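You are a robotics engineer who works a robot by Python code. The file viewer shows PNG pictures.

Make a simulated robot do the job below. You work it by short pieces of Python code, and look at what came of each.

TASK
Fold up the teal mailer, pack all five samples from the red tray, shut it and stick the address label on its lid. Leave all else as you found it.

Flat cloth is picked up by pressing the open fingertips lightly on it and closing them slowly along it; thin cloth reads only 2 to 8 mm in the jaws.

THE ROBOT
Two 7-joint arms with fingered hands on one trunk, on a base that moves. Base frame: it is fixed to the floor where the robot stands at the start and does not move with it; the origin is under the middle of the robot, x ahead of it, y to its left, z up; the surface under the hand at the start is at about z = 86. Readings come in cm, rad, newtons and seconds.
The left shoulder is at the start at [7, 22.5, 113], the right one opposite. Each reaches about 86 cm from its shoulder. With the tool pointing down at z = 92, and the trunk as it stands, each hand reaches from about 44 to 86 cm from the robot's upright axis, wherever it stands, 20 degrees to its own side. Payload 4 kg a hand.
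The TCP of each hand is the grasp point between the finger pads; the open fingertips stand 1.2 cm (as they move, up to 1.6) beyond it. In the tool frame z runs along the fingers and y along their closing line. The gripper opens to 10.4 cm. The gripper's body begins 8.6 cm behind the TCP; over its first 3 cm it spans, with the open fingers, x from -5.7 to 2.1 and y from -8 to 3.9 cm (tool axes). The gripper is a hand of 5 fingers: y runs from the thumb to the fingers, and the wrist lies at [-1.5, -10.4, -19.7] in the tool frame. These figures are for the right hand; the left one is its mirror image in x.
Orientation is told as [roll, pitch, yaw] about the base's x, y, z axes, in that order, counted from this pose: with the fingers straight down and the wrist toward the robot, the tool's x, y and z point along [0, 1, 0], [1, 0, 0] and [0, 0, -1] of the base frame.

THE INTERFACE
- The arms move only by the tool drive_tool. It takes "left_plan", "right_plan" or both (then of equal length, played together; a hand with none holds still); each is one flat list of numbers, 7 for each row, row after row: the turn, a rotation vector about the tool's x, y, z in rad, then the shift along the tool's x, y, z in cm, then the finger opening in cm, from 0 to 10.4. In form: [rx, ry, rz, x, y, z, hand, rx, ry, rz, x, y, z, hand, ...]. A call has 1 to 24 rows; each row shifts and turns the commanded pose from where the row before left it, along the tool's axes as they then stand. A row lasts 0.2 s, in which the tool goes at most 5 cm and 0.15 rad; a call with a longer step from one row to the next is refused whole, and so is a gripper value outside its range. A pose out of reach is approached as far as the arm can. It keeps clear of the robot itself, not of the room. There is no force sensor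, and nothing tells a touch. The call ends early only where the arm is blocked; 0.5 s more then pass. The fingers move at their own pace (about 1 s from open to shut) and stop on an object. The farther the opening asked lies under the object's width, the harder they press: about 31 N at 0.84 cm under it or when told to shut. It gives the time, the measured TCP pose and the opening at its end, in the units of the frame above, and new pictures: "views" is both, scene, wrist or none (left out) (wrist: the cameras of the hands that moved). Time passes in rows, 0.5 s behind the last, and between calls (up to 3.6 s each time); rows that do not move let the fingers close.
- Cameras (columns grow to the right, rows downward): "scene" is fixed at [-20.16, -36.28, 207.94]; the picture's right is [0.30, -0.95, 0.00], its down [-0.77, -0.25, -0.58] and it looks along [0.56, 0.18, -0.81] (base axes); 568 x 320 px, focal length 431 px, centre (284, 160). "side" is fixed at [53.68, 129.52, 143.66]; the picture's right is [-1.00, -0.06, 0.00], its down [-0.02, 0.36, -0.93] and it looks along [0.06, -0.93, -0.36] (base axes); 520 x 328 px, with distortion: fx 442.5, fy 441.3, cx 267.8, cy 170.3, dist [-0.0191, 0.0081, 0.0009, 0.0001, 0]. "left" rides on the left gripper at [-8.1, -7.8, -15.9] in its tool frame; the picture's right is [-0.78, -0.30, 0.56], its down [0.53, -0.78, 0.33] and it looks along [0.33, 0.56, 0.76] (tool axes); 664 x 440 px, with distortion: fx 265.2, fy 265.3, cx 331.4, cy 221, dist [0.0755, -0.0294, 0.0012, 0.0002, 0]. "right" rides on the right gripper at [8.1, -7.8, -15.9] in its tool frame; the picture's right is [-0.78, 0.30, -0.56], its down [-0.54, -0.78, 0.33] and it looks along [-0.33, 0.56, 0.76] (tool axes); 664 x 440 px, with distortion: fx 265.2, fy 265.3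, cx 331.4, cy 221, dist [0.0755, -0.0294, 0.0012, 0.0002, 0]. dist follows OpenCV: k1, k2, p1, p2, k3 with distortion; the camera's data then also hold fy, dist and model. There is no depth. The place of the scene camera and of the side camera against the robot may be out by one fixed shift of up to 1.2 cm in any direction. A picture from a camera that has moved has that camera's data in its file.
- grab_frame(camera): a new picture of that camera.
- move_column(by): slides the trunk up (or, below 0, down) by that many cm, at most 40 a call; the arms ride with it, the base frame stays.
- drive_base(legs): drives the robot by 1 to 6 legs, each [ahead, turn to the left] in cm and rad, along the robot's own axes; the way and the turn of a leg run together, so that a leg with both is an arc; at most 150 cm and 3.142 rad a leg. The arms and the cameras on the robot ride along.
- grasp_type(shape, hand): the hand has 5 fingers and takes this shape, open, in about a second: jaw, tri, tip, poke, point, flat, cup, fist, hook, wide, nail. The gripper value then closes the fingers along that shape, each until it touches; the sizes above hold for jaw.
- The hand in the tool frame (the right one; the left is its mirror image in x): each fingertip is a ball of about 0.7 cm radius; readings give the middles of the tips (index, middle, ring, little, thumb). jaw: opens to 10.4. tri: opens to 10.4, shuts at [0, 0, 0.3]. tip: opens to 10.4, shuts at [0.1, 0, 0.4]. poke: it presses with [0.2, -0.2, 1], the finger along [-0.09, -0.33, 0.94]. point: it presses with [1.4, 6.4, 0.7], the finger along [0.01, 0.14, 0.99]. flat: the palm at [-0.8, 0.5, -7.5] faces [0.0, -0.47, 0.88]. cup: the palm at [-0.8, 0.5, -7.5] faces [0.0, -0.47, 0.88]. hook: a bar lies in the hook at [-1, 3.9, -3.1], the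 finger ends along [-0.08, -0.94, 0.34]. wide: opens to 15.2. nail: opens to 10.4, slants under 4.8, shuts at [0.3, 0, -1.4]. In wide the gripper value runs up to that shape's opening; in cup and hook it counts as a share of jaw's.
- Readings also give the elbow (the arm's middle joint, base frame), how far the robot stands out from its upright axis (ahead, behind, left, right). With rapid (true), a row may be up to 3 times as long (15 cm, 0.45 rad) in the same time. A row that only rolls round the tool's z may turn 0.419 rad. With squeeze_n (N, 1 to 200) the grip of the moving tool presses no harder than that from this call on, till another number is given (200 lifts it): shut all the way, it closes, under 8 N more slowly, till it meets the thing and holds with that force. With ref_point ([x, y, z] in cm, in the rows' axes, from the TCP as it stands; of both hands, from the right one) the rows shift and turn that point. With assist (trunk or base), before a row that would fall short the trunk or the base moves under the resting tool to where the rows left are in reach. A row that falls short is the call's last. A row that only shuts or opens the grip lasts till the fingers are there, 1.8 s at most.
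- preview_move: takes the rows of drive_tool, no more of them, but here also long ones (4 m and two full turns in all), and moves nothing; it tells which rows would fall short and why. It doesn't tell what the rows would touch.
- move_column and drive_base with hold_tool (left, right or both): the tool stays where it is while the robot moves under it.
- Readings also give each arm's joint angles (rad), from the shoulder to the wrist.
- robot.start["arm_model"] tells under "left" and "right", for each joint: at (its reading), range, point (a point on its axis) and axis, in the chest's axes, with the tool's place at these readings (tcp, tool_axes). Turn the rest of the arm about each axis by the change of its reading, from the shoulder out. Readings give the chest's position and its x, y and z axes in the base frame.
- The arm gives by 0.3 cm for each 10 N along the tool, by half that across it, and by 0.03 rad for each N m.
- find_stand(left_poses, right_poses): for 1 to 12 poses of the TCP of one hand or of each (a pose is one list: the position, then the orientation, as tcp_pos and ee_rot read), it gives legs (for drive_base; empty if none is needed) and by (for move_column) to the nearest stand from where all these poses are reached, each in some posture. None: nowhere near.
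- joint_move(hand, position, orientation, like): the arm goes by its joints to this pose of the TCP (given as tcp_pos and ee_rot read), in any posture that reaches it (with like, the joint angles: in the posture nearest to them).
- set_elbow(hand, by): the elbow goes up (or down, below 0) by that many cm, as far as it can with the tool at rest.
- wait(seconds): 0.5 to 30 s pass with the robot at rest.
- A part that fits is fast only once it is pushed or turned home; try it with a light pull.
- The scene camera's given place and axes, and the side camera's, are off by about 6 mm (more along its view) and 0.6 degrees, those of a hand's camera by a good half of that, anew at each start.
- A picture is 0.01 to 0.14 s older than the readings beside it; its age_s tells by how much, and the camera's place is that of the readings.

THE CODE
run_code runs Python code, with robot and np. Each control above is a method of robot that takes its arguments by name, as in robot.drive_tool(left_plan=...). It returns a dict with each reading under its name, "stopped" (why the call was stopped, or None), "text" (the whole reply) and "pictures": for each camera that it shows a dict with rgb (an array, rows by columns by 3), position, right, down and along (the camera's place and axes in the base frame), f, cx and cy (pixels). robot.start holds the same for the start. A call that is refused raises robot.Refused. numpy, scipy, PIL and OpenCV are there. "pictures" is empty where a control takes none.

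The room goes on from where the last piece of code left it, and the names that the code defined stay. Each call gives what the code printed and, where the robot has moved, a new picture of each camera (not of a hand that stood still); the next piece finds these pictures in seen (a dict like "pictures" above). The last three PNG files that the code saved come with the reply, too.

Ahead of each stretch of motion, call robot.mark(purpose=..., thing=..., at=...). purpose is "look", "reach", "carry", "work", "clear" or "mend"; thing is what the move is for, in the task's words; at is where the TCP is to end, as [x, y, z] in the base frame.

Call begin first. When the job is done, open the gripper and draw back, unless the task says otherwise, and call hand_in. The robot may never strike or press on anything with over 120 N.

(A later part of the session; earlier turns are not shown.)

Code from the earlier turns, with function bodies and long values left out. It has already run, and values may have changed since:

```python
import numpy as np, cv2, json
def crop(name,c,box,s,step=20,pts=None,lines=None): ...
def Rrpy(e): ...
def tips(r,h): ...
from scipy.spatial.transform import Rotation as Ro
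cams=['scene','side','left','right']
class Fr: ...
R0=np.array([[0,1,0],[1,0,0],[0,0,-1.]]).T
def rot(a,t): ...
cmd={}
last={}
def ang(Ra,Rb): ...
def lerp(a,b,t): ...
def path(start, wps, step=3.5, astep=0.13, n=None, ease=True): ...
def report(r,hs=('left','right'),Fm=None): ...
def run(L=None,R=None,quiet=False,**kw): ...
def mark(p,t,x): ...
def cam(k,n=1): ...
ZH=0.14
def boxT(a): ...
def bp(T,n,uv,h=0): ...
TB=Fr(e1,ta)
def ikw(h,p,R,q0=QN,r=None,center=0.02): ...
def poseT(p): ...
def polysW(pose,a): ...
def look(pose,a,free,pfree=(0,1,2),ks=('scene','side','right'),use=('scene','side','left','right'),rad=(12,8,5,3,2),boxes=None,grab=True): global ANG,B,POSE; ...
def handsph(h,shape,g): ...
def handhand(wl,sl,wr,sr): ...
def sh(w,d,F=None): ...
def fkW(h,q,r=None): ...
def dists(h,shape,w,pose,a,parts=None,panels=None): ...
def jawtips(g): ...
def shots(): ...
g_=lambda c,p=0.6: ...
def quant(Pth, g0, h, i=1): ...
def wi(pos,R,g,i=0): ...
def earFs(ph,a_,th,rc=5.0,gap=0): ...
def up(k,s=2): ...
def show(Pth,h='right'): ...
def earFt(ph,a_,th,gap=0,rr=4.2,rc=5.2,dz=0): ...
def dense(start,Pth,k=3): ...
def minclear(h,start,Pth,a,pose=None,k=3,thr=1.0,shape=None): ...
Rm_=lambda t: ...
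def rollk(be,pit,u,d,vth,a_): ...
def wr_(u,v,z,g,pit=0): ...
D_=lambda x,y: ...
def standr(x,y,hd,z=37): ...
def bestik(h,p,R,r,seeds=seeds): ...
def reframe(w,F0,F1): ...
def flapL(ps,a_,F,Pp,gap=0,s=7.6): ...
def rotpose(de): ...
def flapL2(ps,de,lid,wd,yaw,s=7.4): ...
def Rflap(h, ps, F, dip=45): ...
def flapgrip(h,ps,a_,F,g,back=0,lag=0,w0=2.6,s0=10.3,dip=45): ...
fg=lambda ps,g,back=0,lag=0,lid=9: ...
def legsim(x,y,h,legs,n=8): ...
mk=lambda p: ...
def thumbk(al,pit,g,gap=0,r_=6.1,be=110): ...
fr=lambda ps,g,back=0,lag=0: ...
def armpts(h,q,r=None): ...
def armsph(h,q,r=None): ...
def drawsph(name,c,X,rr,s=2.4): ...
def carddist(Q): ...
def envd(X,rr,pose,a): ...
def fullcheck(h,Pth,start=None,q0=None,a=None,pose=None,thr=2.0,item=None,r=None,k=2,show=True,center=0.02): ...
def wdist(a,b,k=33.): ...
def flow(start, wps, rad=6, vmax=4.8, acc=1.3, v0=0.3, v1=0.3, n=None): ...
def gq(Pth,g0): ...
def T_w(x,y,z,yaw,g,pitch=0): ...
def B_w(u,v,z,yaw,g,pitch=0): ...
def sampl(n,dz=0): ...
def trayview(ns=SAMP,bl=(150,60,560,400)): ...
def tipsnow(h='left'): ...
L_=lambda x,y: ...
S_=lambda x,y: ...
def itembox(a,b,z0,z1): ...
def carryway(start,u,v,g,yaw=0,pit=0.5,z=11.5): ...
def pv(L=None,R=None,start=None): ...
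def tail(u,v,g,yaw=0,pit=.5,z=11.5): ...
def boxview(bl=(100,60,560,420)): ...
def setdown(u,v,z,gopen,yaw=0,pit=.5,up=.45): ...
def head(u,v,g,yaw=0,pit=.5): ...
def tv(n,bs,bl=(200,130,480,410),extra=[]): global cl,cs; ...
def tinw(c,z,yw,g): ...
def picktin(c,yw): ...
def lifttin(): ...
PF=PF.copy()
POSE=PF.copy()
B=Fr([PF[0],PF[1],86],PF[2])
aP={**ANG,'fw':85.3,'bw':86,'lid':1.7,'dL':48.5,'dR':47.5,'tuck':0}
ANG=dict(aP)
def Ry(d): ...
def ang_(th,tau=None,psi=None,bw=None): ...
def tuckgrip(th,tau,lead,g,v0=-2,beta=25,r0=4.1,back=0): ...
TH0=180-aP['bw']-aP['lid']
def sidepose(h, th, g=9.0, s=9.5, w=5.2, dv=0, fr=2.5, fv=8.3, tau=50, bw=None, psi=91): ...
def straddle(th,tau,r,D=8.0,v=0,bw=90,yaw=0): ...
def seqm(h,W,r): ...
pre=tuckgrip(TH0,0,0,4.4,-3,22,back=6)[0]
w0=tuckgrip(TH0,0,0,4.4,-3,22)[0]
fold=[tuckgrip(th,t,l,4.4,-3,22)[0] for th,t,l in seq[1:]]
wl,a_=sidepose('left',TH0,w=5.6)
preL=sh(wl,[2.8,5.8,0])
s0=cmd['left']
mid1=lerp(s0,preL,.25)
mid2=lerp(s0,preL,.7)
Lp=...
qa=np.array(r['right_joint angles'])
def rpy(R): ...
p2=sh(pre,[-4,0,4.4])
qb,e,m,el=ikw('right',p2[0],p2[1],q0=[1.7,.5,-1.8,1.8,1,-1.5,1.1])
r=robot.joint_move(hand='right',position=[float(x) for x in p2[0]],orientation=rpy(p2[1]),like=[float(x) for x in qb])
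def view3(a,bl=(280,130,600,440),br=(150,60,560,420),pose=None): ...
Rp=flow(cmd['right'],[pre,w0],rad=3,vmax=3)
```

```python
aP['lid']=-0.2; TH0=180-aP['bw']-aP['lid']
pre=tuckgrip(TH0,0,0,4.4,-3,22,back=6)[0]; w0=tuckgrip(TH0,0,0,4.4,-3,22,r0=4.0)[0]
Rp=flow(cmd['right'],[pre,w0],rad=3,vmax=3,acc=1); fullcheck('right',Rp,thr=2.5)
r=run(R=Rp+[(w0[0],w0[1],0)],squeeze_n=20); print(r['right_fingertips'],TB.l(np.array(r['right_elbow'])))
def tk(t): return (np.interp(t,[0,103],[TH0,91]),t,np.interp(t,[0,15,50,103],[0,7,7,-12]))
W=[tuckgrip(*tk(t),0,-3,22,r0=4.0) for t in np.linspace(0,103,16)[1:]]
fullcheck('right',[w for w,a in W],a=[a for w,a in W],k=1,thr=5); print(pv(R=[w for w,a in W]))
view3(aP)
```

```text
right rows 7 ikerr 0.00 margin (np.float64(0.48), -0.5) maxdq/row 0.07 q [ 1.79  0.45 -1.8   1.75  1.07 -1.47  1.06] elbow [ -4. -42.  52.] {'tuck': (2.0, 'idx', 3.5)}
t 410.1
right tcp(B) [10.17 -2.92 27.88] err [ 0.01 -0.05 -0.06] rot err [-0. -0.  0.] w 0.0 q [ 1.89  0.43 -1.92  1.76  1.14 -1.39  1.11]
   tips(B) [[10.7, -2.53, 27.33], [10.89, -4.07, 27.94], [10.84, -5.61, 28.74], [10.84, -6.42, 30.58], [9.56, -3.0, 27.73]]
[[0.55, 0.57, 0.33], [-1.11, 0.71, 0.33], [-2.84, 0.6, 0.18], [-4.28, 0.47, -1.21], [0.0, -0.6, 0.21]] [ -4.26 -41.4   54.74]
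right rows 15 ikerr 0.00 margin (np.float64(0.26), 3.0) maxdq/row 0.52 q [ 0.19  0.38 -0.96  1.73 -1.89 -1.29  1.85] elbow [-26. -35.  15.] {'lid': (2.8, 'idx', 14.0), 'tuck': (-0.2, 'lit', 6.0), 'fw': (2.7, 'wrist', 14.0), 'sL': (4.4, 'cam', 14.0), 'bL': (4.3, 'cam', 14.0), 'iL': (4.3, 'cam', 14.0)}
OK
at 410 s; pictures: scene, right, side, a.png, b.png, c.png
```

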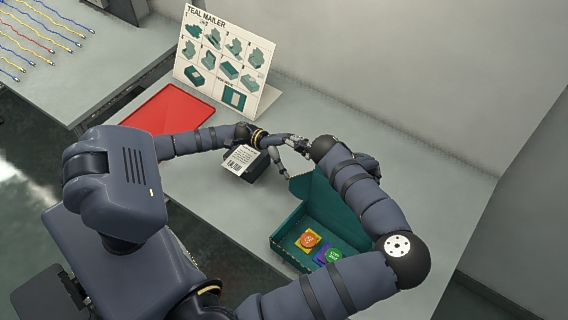

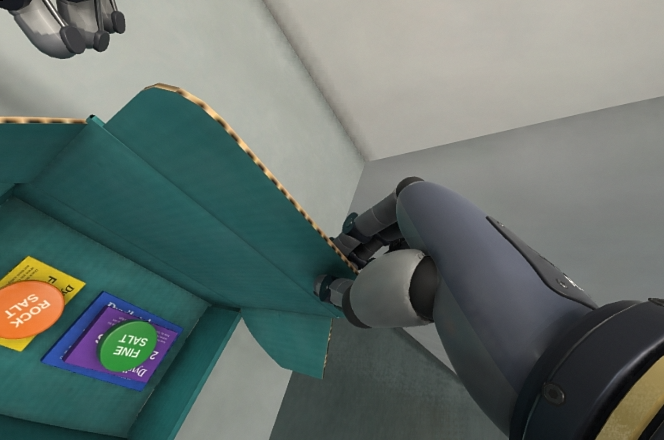

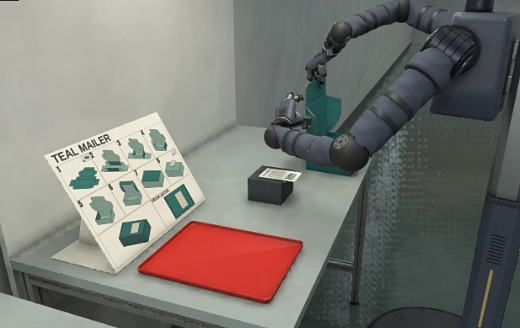

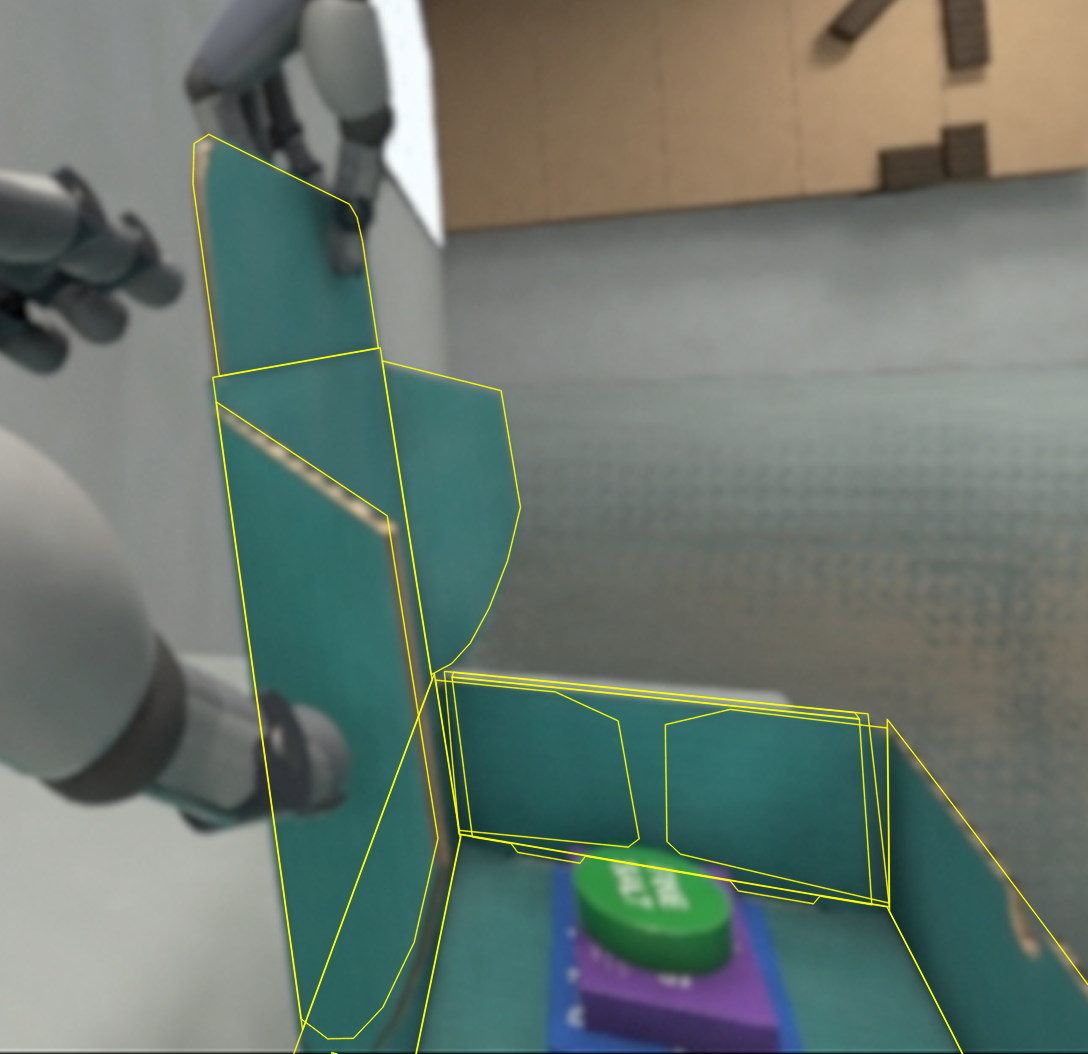

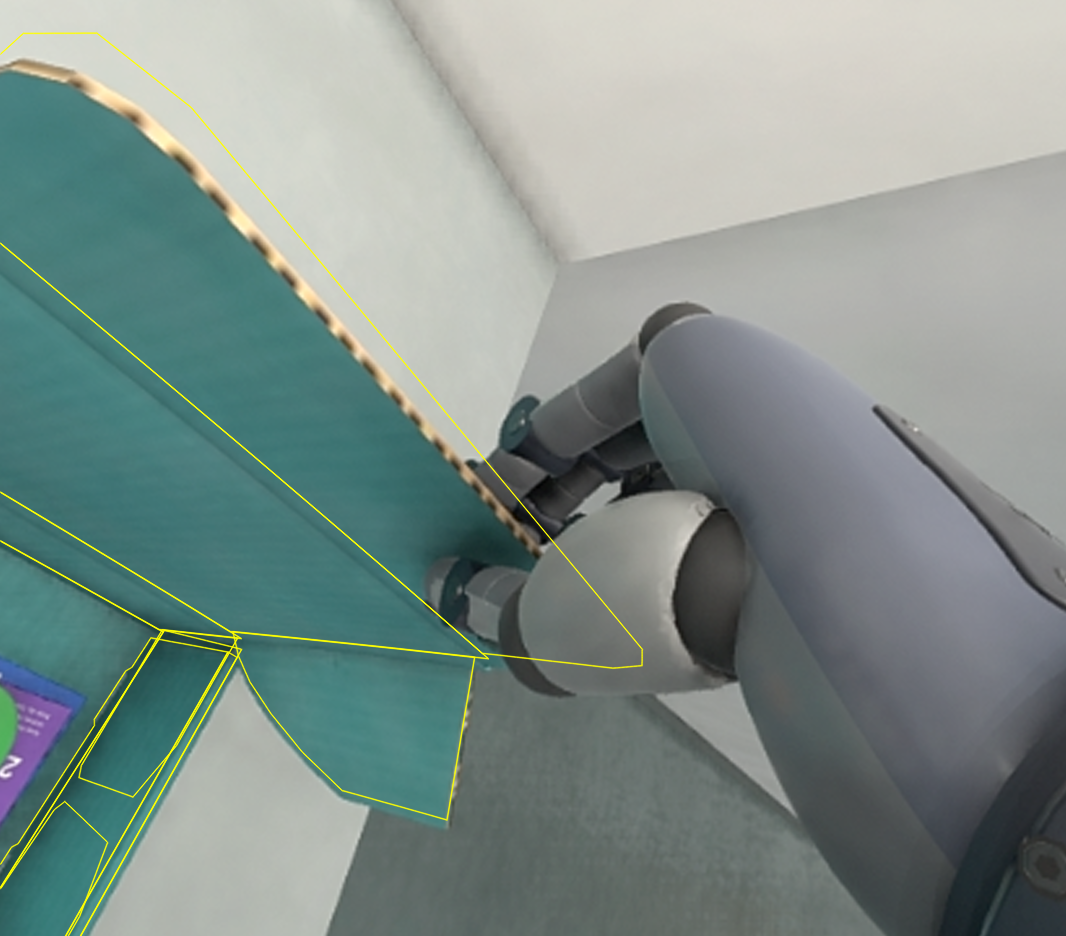

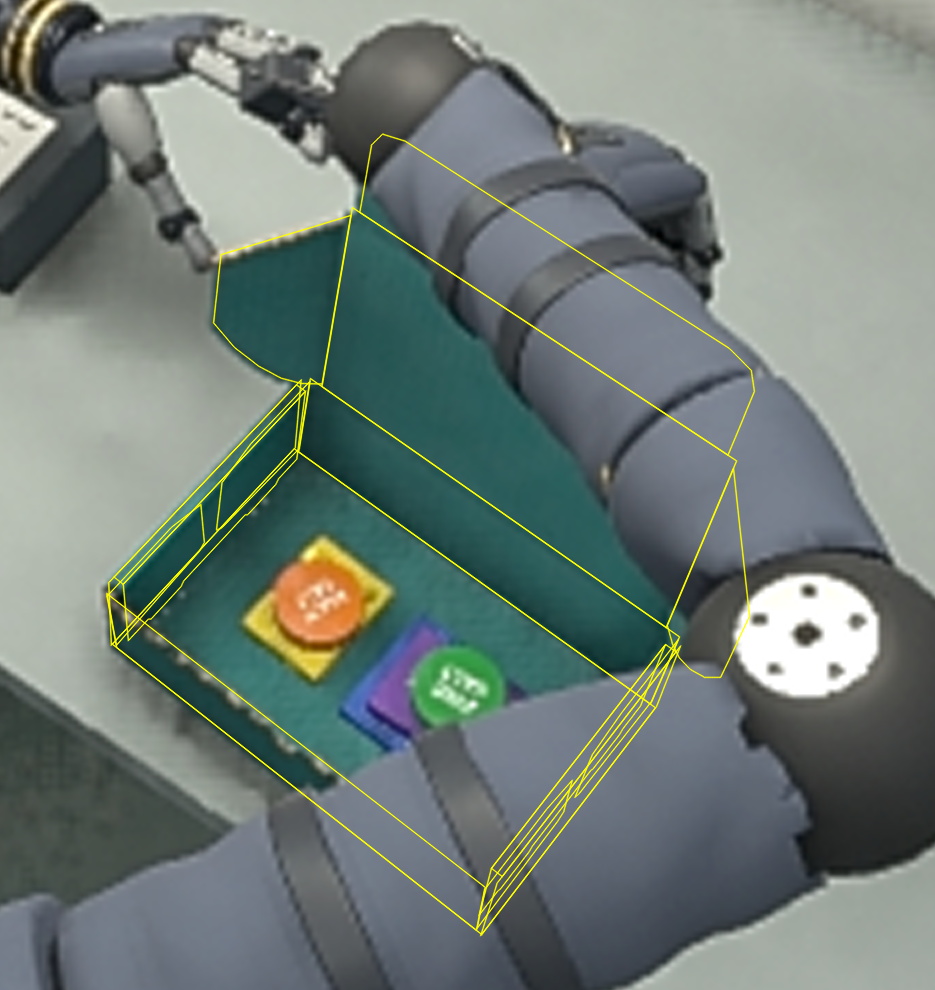

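```python
mark('work','tuck flap of the teal mailer',W[-1][0][0])
ts=[2,6,12,19,26,33,40,46,50]; Wp=[tuckgrip(*tk(t),0,-3,22,r0=4.05) for t in ts]
Rp=[w for w,a in Wp]; print(max(ang(a[1],b[1]) for a,b in zip([cmd['right']]+Rp[:-1],Rp)))
Rp=path(cmd['right'],Rp,step=3,astep=0.13)
r=run(R=Rp); print(r['right_fingertips'],TB.l(np.array(r['right_elbow'])))
view3(Wp[-1][1])
```

```text
0.1568424034607721
t 412.4
right tcp(B) [ 6.02 -2.76 26.96] err [-0.16  0.11  0.37] rot err [-0. -0.  0.] w 0.0 q [ 1.66  0.39 -2.29  2.2  -0.14 -2.    1.97]
   tips(B) [[7.02, -2.18, 27.13], [6.25, -3.85, 27.49], [5.54, -5.24, 27.95], [4.37, -6.27, 29.12], [6.06, -2.82, 26.4]]
[[0.8, 0.73, 0.45], [-1.06, 0.56, 0.3], [-2.66, 0.52, 0.04], [-4.23, 0.78, -1.09], [0.08, -0.43, 0.36]] [ -2.65 -41.19  47.01]
at 412 s; pictures: scene, right, side, a.png, b.png, c.png
```

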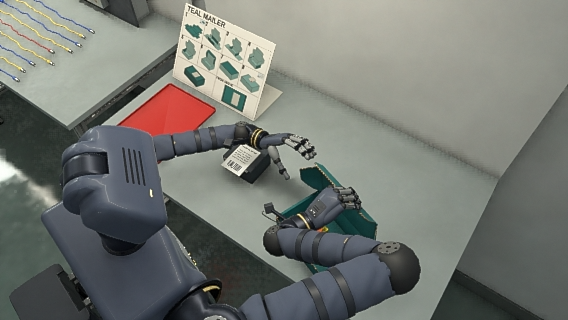

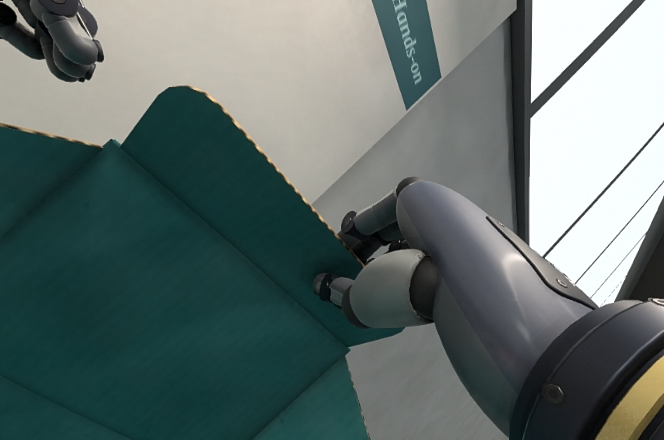

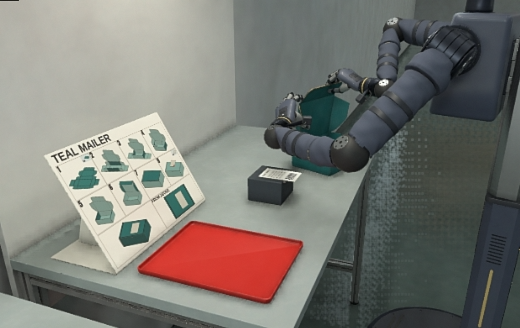

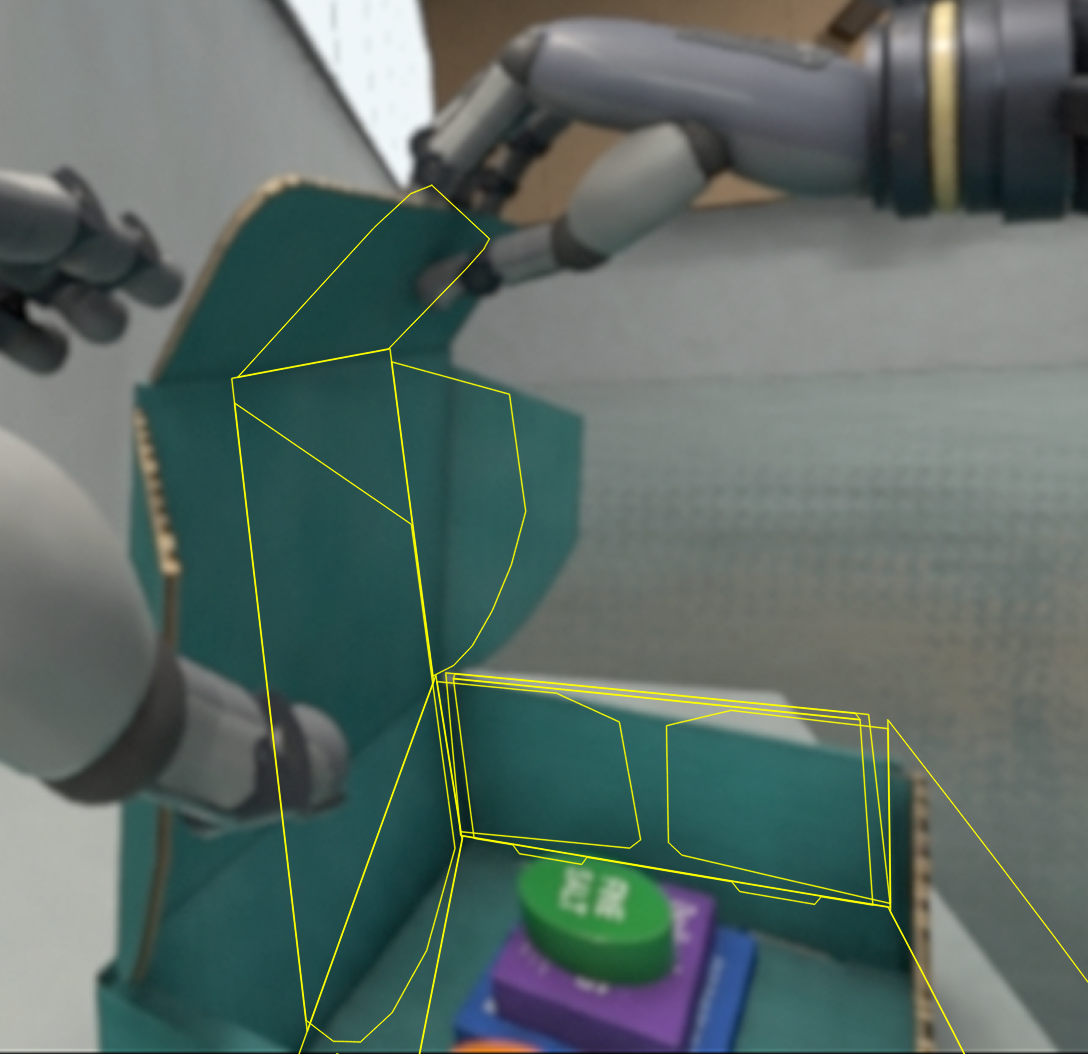

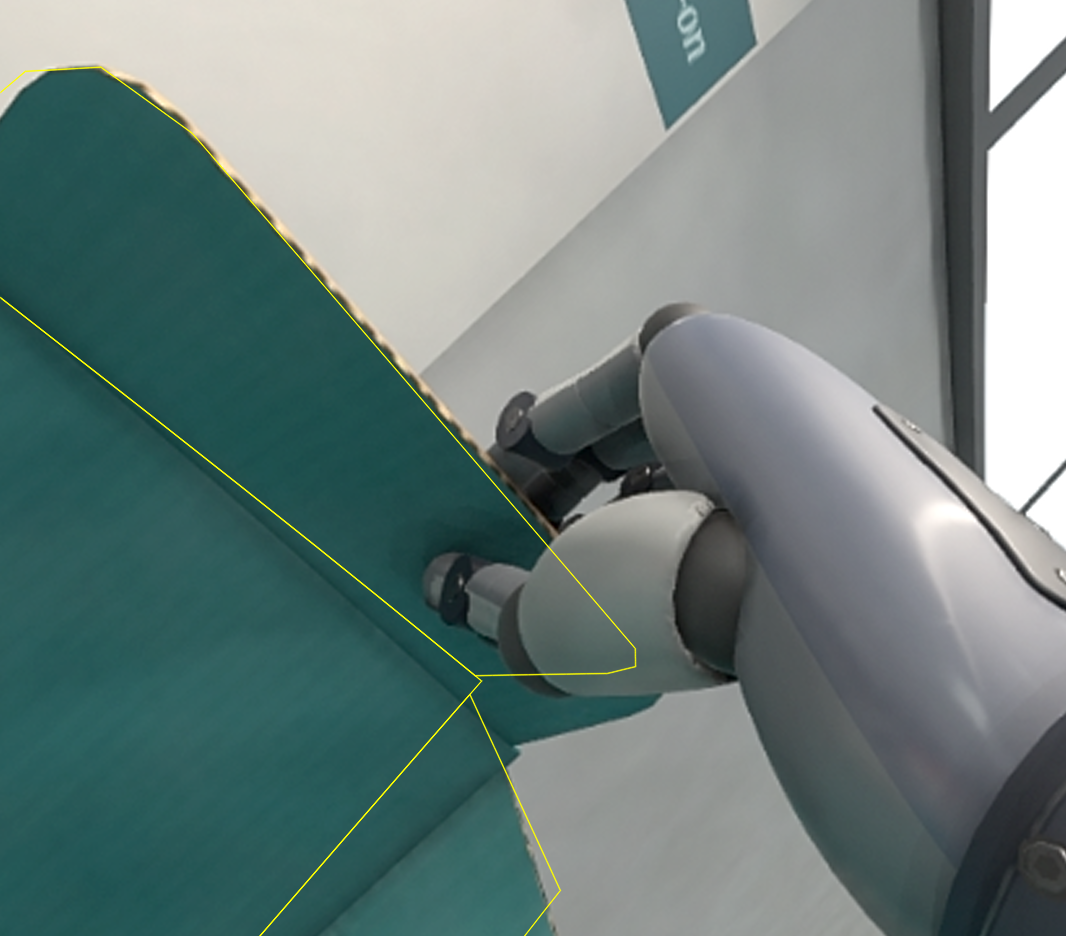

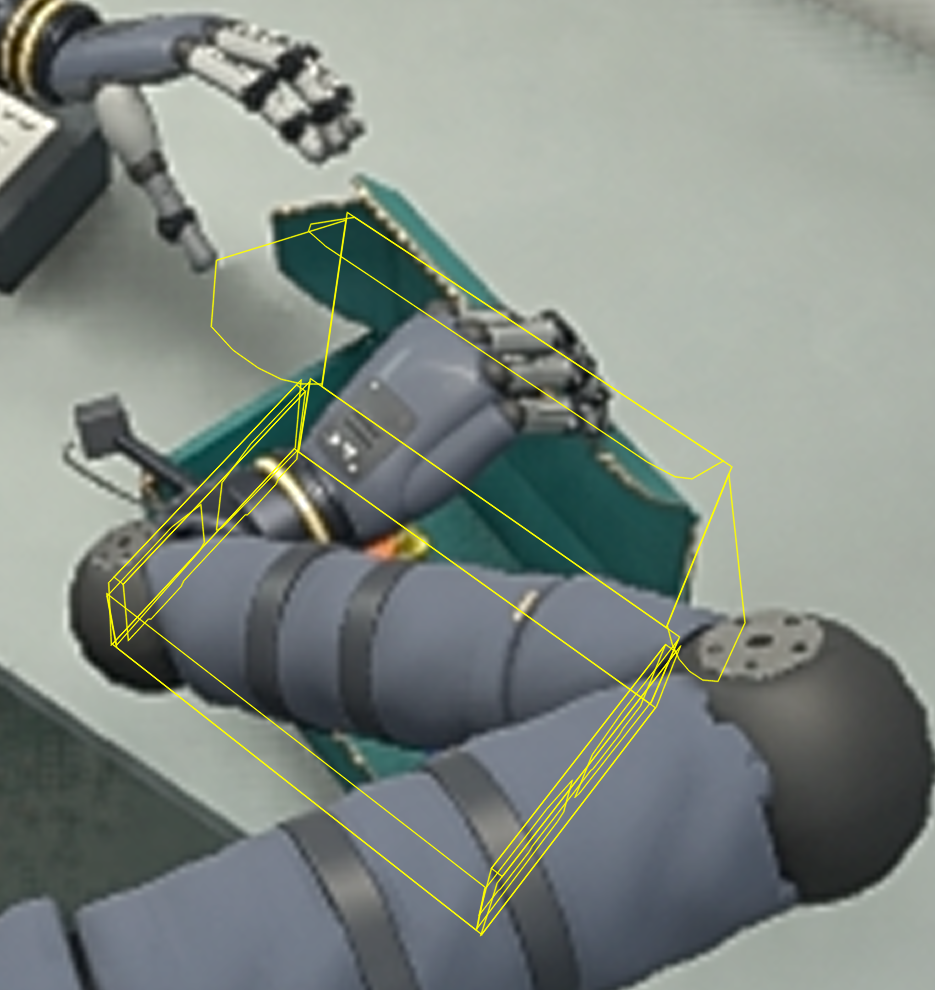

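```python
for k in cams: last[k]=cam(k,4)
PO=PF.copy(); BO=Fr([PO[0],PO[1],86],PO[2])
p0=PF.copy(); p0[:2]=BO.w([2.4,-2.0,0])[:2]; p0[2]-=np.radians(15)
a0={**aP,'lid':8,'tuck':30}
look(p0,a0,['lid','tuck','bw'],ks=('scene','left','side'),rad=(14,10,6,4,3,2),boxes={'scene':((250,130,420,310),5.5),'left':((260,130,620,440),3.2),'side':((275,60,400,190),8)},grab=False)
print(BO.l(B.o),np.degrees(B.a-BO.a))
```

```text
pose [ 40.22 -30.92  -0.64   0.     0.     0.  ] yaw -36.6 TB [ 14.99 -19.09   0.  ] {'lid': '15.9+-1.4', 'tuck': '33.0+-1.1', 'bw': '84.1+-0.9'} n [61, 68, 105, 24] med 0.4
[3.22 1.09 0.  ] -14.842535961230785
at 412 s; pictures: a.png, b.png, c.png
```

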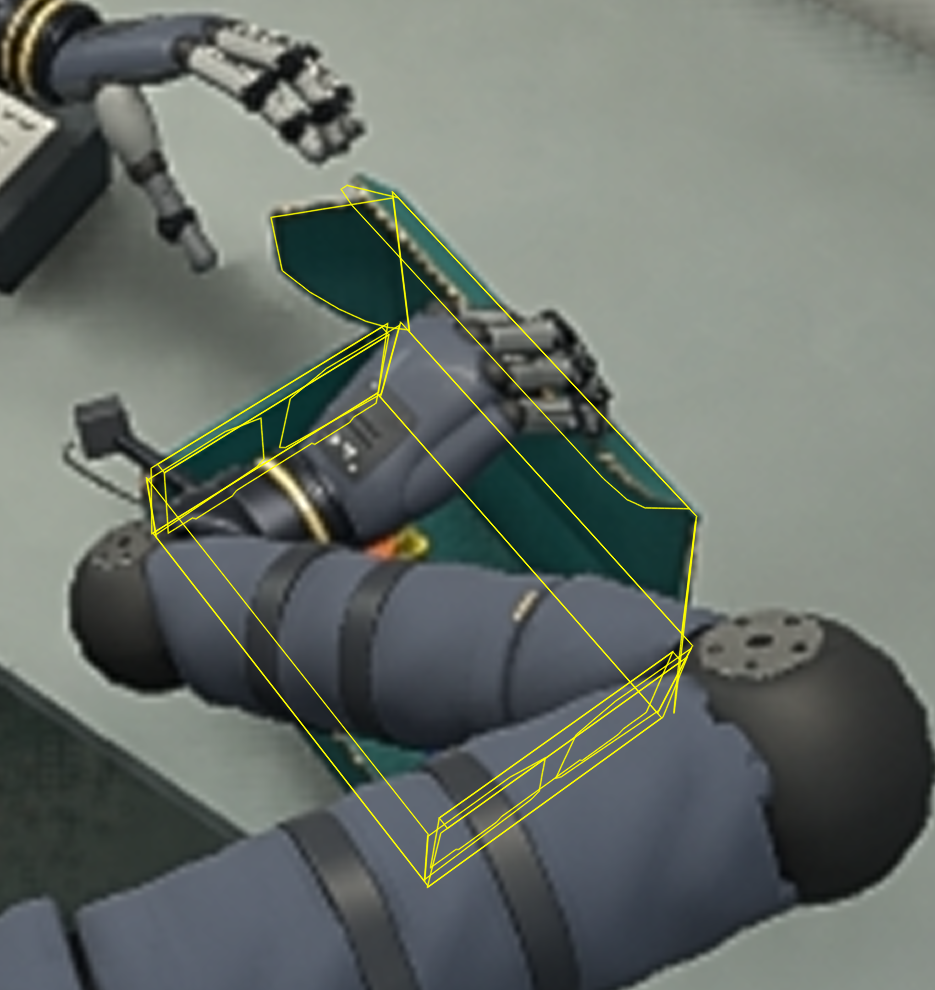

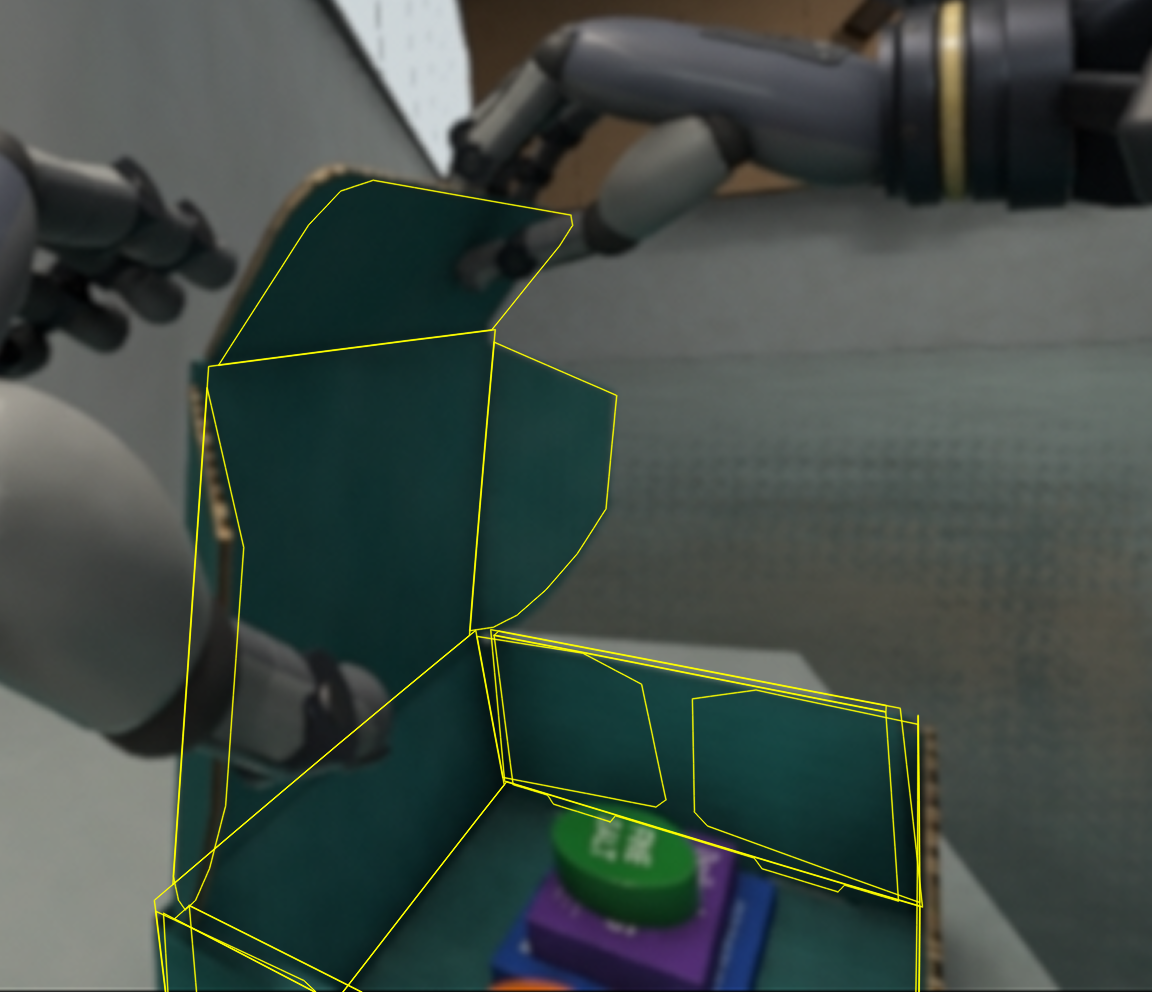

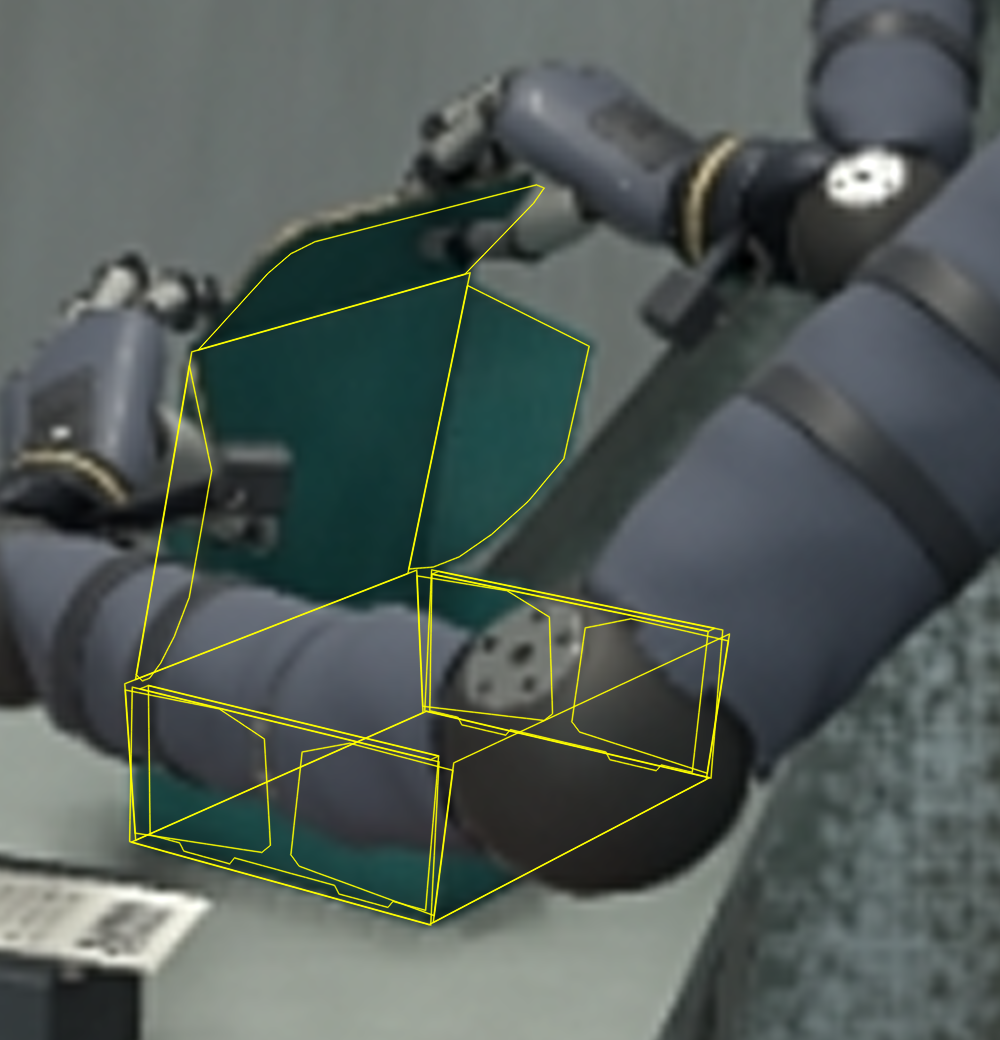

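```python
p1=POSE.copy(); p1[2]-=0.01
look(p1,{**ANG,'tuck':29,'lid':14.5,'bw':85},['lid','tuck','bw','fw','dL','dR'],pfree=(0,1,2,3,4,5),ks=('right','left','scene'),rad=(8,6,4,3,2),boxes={'scene':((250,130,420,310),5.5),'left':((260,130,620,440),3.2),'right':((0,50,450,440),2.4)},grab=False)
r=last['r']; M=poseT(POSE)@boxT(ANG)['tuck']; Rh=Rrpy(r['right_ee_rot']); print('tips in tuck',((tips(r,'right')-M[:3,3])@M[:3,:3]-[31.7,0,ZH]).round(2)); print('rel axes (cols x,y,z)',(M[:3,:3].T@Rh).round(2))
```

```text
pose [ 40.32 -30.85  -0.64  -0.2    0.01   0.01] yaw -36.7 TB [ 15.05 -18.99   0.  ] {'lid': '13.1+-1.2', 'tuck': '31.0+-0.9', 'bw': '86.6+-1.0', 'fw': '84.4+-0.7', 'dL': '47.0+-1.6', 'dR': '44.6+-2.0'} n [61, 73, 111, 26] med 0.23
tips in tuck [[ 4.17 -2.15 -1.22]
 [ 4.65 -3.96 -1.2 ]
 [ 5.22 -5.48 -1.26]
 [ 6.68 -6.77 -1.34]
 [ 4.1  -3.02 -0.16]]
rel axes (cols x,y,z) [[-0.21  0.26 -0.94]
 [ 0.97  0.16 -0.17]
 [ 0.1  -0.95 -0.29]]
at 412 s; pictures: a.png, b.png, c.png
```

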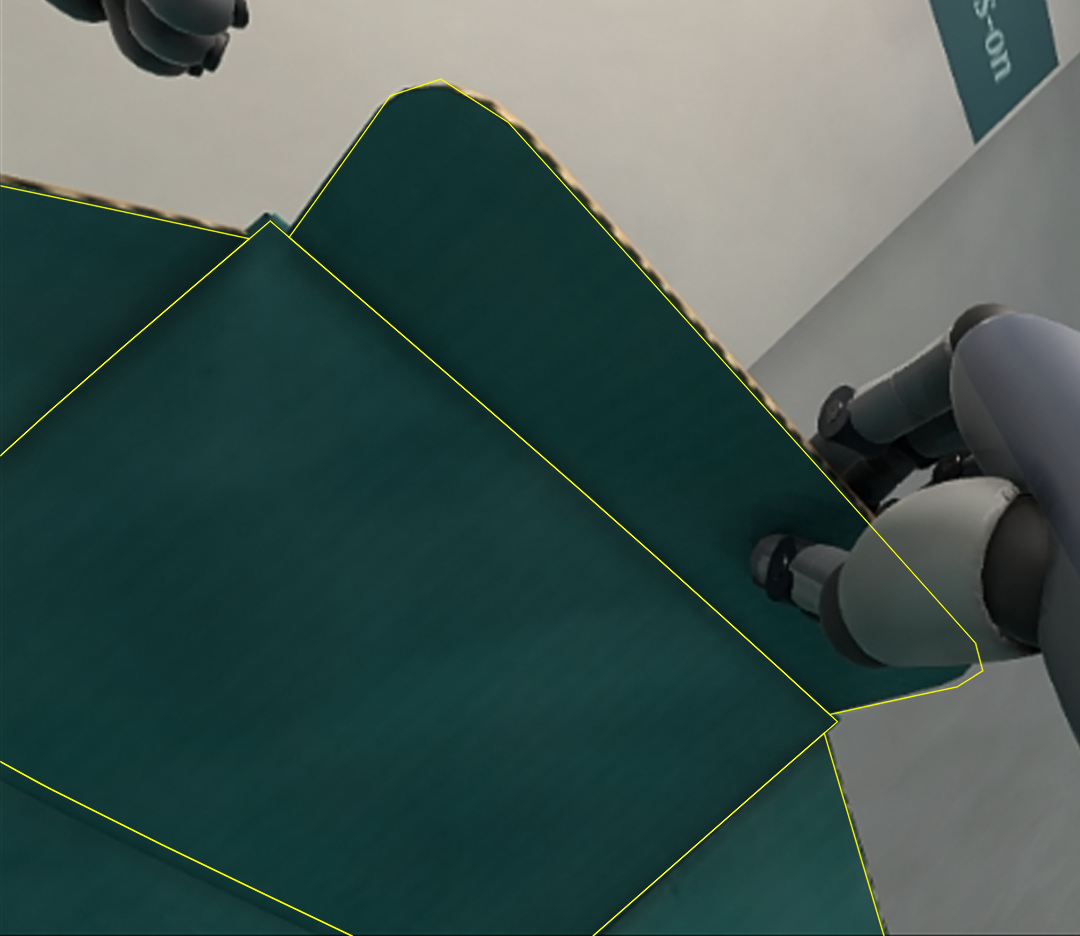

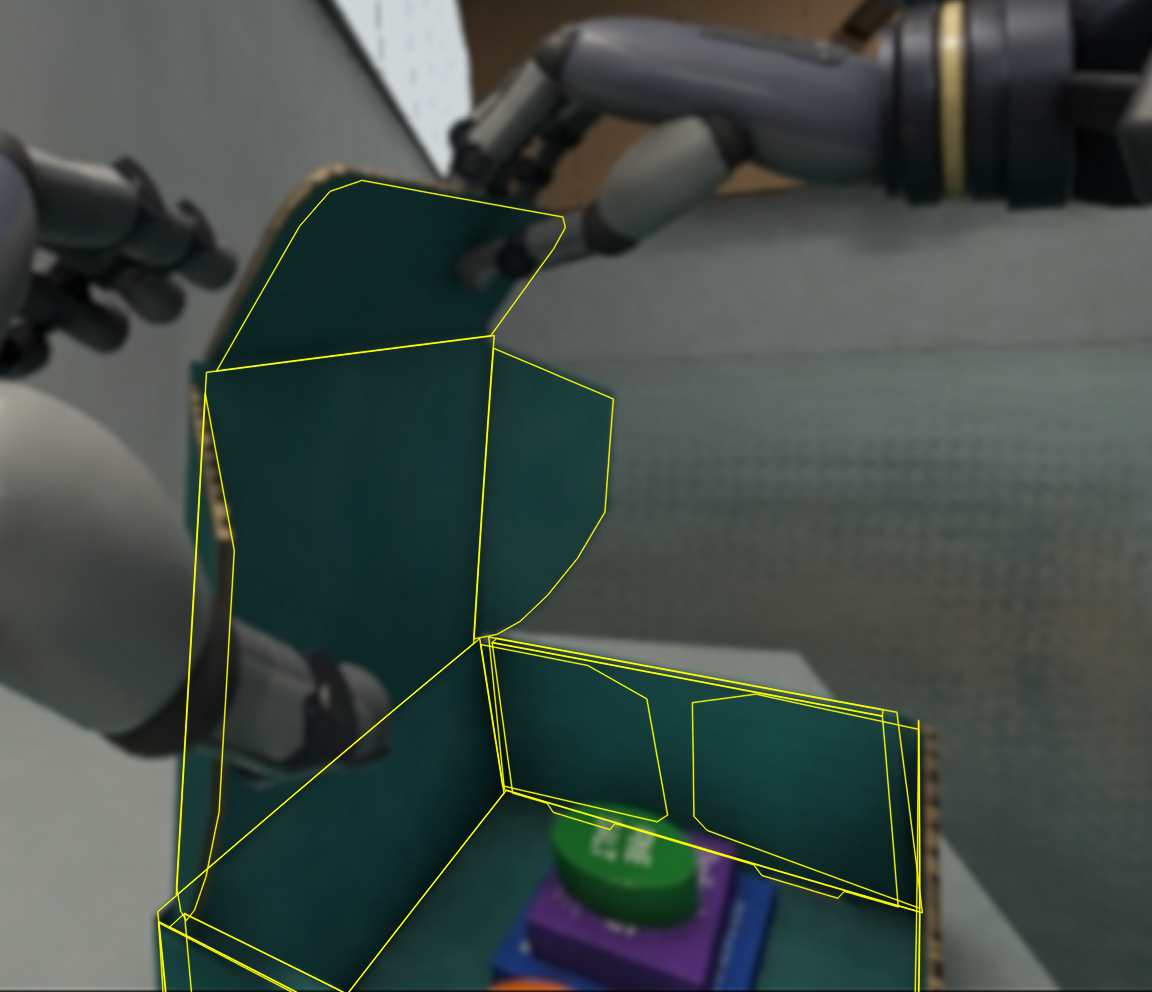

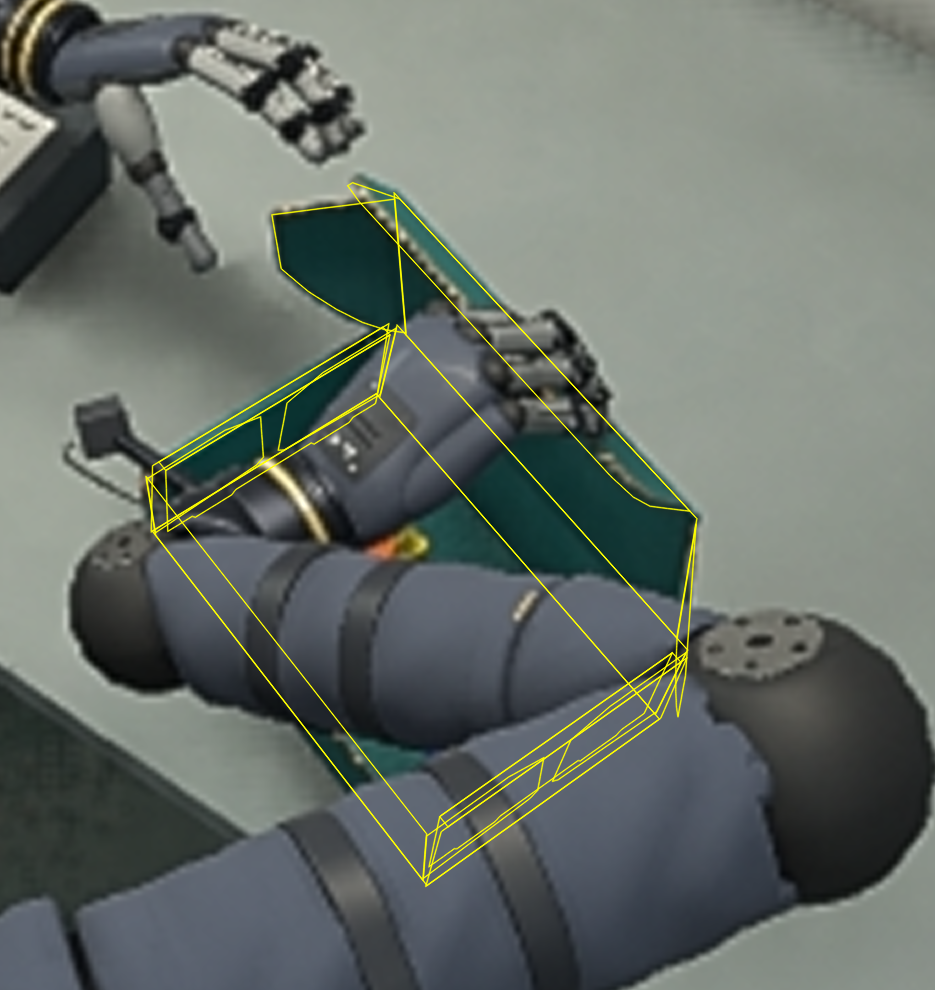

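```python
PF=POSE.copy(); PF[3:]=0; PF[2]-=0.004; POSE=PF.copy(); B=Fr([PF[0],PF[1],86],PF[2]); aP={**ANG,'bw':86,'fw':84.5,'dL':47.5,'dR':46}
tp=tips(r,'right'); pm=(tp[4]+ (tp[0]*.65+tp[1]*.35))/2; pl=B.l(pm); print('pinch',pl)
def solve2(pl,r_):
    best=None
    for th in np.arange(70,100,.25):
        for tau in np.arange(5,60,.5):
            e=np.linalg.norm((bp(boxT(ang_(th,tau)),'tuck',(31.7+r_,0))-pl)[[0,2]]) if abs(th-81)<2.1 else 9
            if best is None or e<best[0]: best=(e,th,tau)
    return best
for r_ in (4.0,4.2,4.4): print(r_,solve2(pl,r_))
q=np.array(r['right_joint angles']); pw=np.array(r['right_tcp_pos'])
for c_,it in ((0.02,1),(0.1,1),(0.1,4)):
    q1=q
    for i in range(it): q1,e,m,el=ikw('right',pw,Rh,q0=q1,center=c_)
    print(q1.round(2),round(m,2),TB.l(el).round(1))
for s_ in ([1,.5,-1.5,2,-1,-1.5,1.8],[.5,.4,-1,2,-1.5,-1.5,1.8]):
    q1,e,m,el=ikw('right',pw,Rh,q0=s_,center=0); print(q1.round(2),round(e,2),round(m,2),TB.l(el).round(1))
```

```text
pinch [ 4.06 -3.03 26.83]
4.0 (np.float64(0.009559866704661208), np.float64(81.25), np.float64(24.5))
4.2 (np.float64(0.013750507007215062), np.float64(82.75), np.float64(31.0))
4.4 (np.float64(0.17547229783814797), np.float64(83.0), np.float64(32.0))
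[ 0.55  0.53 -1.11  2.2  -0.83 -1.47  1.03] 0.31 [-18.2 -41.6  21.1]
[ 0.2   0.28 -0.73  2.2  -0.95 -1.13  0.76] 0.31 [-24.6 -32.7  14.6]
[ 0.2   0.28 -0.73  2.2  -0.95 -1.13  0.76] 0.31 [-24.6 -32.7  14.6]
[ 0.94  0.62 -1.52  2.2  -0.67 -1.71  1.3 ] 0.0 0.29 [-12.2 -45.3  29.3]
[ 0.47  0.49 -1.02  2.2  -0.86 -1.4   0.97] 0.0 0.31 [-19.6 -40.   19.4]
at 412 s; pictures: none, as the robot has not moved
```

```python
mark('work','tuck flap of the teal mailer',B.w([5,-3,22.8]))
r=robot.set_elbow(hand='right',by=-19); last['r']=r; print(r['stopped'],r['time_s'],r['right_joint angles'],TB.l(np.array(r['right_elbow'])),B.l(np.array(r['right_tcp_pos'])),B.l(cmd['right'][0]),B.l(pw))
Rh=Rrpy(r['right_ee_rot']); print('rot vs cmd',ang(Rh,cmd['right'][1]))
tp=tips(r,'right'); pm2=(tp[4]+(tp[0]*.65+tp[1]*.35))/2; print(B.l(pm2)); ptool=Rh.T@(pm2-np.array(r['right_tcp_pos']))
M0=poseT(PF)@boxT(ang_(82,28))['tuck']; Rrel0=M0[:3,:3].T@Rh; f_=np.array([-.3,.954,0])
def tg2(t,F=None):
    th=np.interp(t,[28,45,103],[82,82.5,88]); d=np.interp(t,[28,50,103],[0,21,40]); a=ang_(th,t); M=poseT(PF)@boxT(a)['tuck']
    R=M[:3,:3]@rot(f_,np.radians(d))@Rrel0; p=(M@[31.7+4.1,-3.03,ZH,1])[:3]
    return (p-R@ptool,R,0.),a
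for t in (28,40,50,65,85,103):
    w,a=tg2(t); M=poseT(PF)@boxT(a)['tuck']; print(t,B.l(w[0]).round(2),(B.R.T@w[1][:,2]).round(2),(M[:3,:3].T@w[1][:,2]).round(2),round(np.degrees(ang(Rh,w[1])),1))
W=[tg2(t) for t in np.linspace(28,103,11)[1:]]; fullcheck('right',[w for w,a in W],a=[a for w,a in W],k=1,thr=4); print(pv(R=[w for w,a in W]))
view3(ang_(82,28))
```

```text
None 414.2 [0.86, 0.609, -1.445, 2.197, -0.705, -1.674, 1.25] [-13.09 -45.07  27.64] [ 3.86 -3.24 26.93] [ 3.85 -3.16 26.59] [ 3.67 -3.1  26.96]
rot vs cmd 0.005531614458193884
[ 4.25 -3.22 26.8 ]
28 [ 3.65 -3.05 26.97] [ 0.82 -0.17 -0.54] [-0.92 -0.17 -0.35] 0.0
40 [ 3.13 -3.04 26.42] [ 0.82 -0.18 -0.54] [-0.97 -0.18 -0.16] 3.5
50 [ 2.89 -3.03 25.91] [ 0.82 -0.19 -0.54] [-0.98 -0.19  0.01] 6.3
65 [ 2.84 -3.03 25.02] [ 0.89 -0.18 -0.42] [-0.98 -0.18  0.1 ] 12.2
85 [ 3.13 -3.03 23.72] [ 0.95 -0.18 -0.25] [-0.96 -0.18  0.23] 22.9
103 [ 3.76 -3.03 22.52] [ 0.98 -0.17 -0.08] [-0.93 -0.17  0.33] 32.8
right rows 10 ikerr 0.00 margin (np.float64(0.32), 0.0) maxdq/row 0.14 q [ 0.19  0.31 -0.91  1.72 -1.82 -1.27  1.78] elbow [-25. -33.  15.] {'lid': (3.0, 'idx', 9.0), 'tuck': (-0.3, 'idx', 0.0)}
OK
at 414 s; pictures: scene, side, a.png, b.png, c.png
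```

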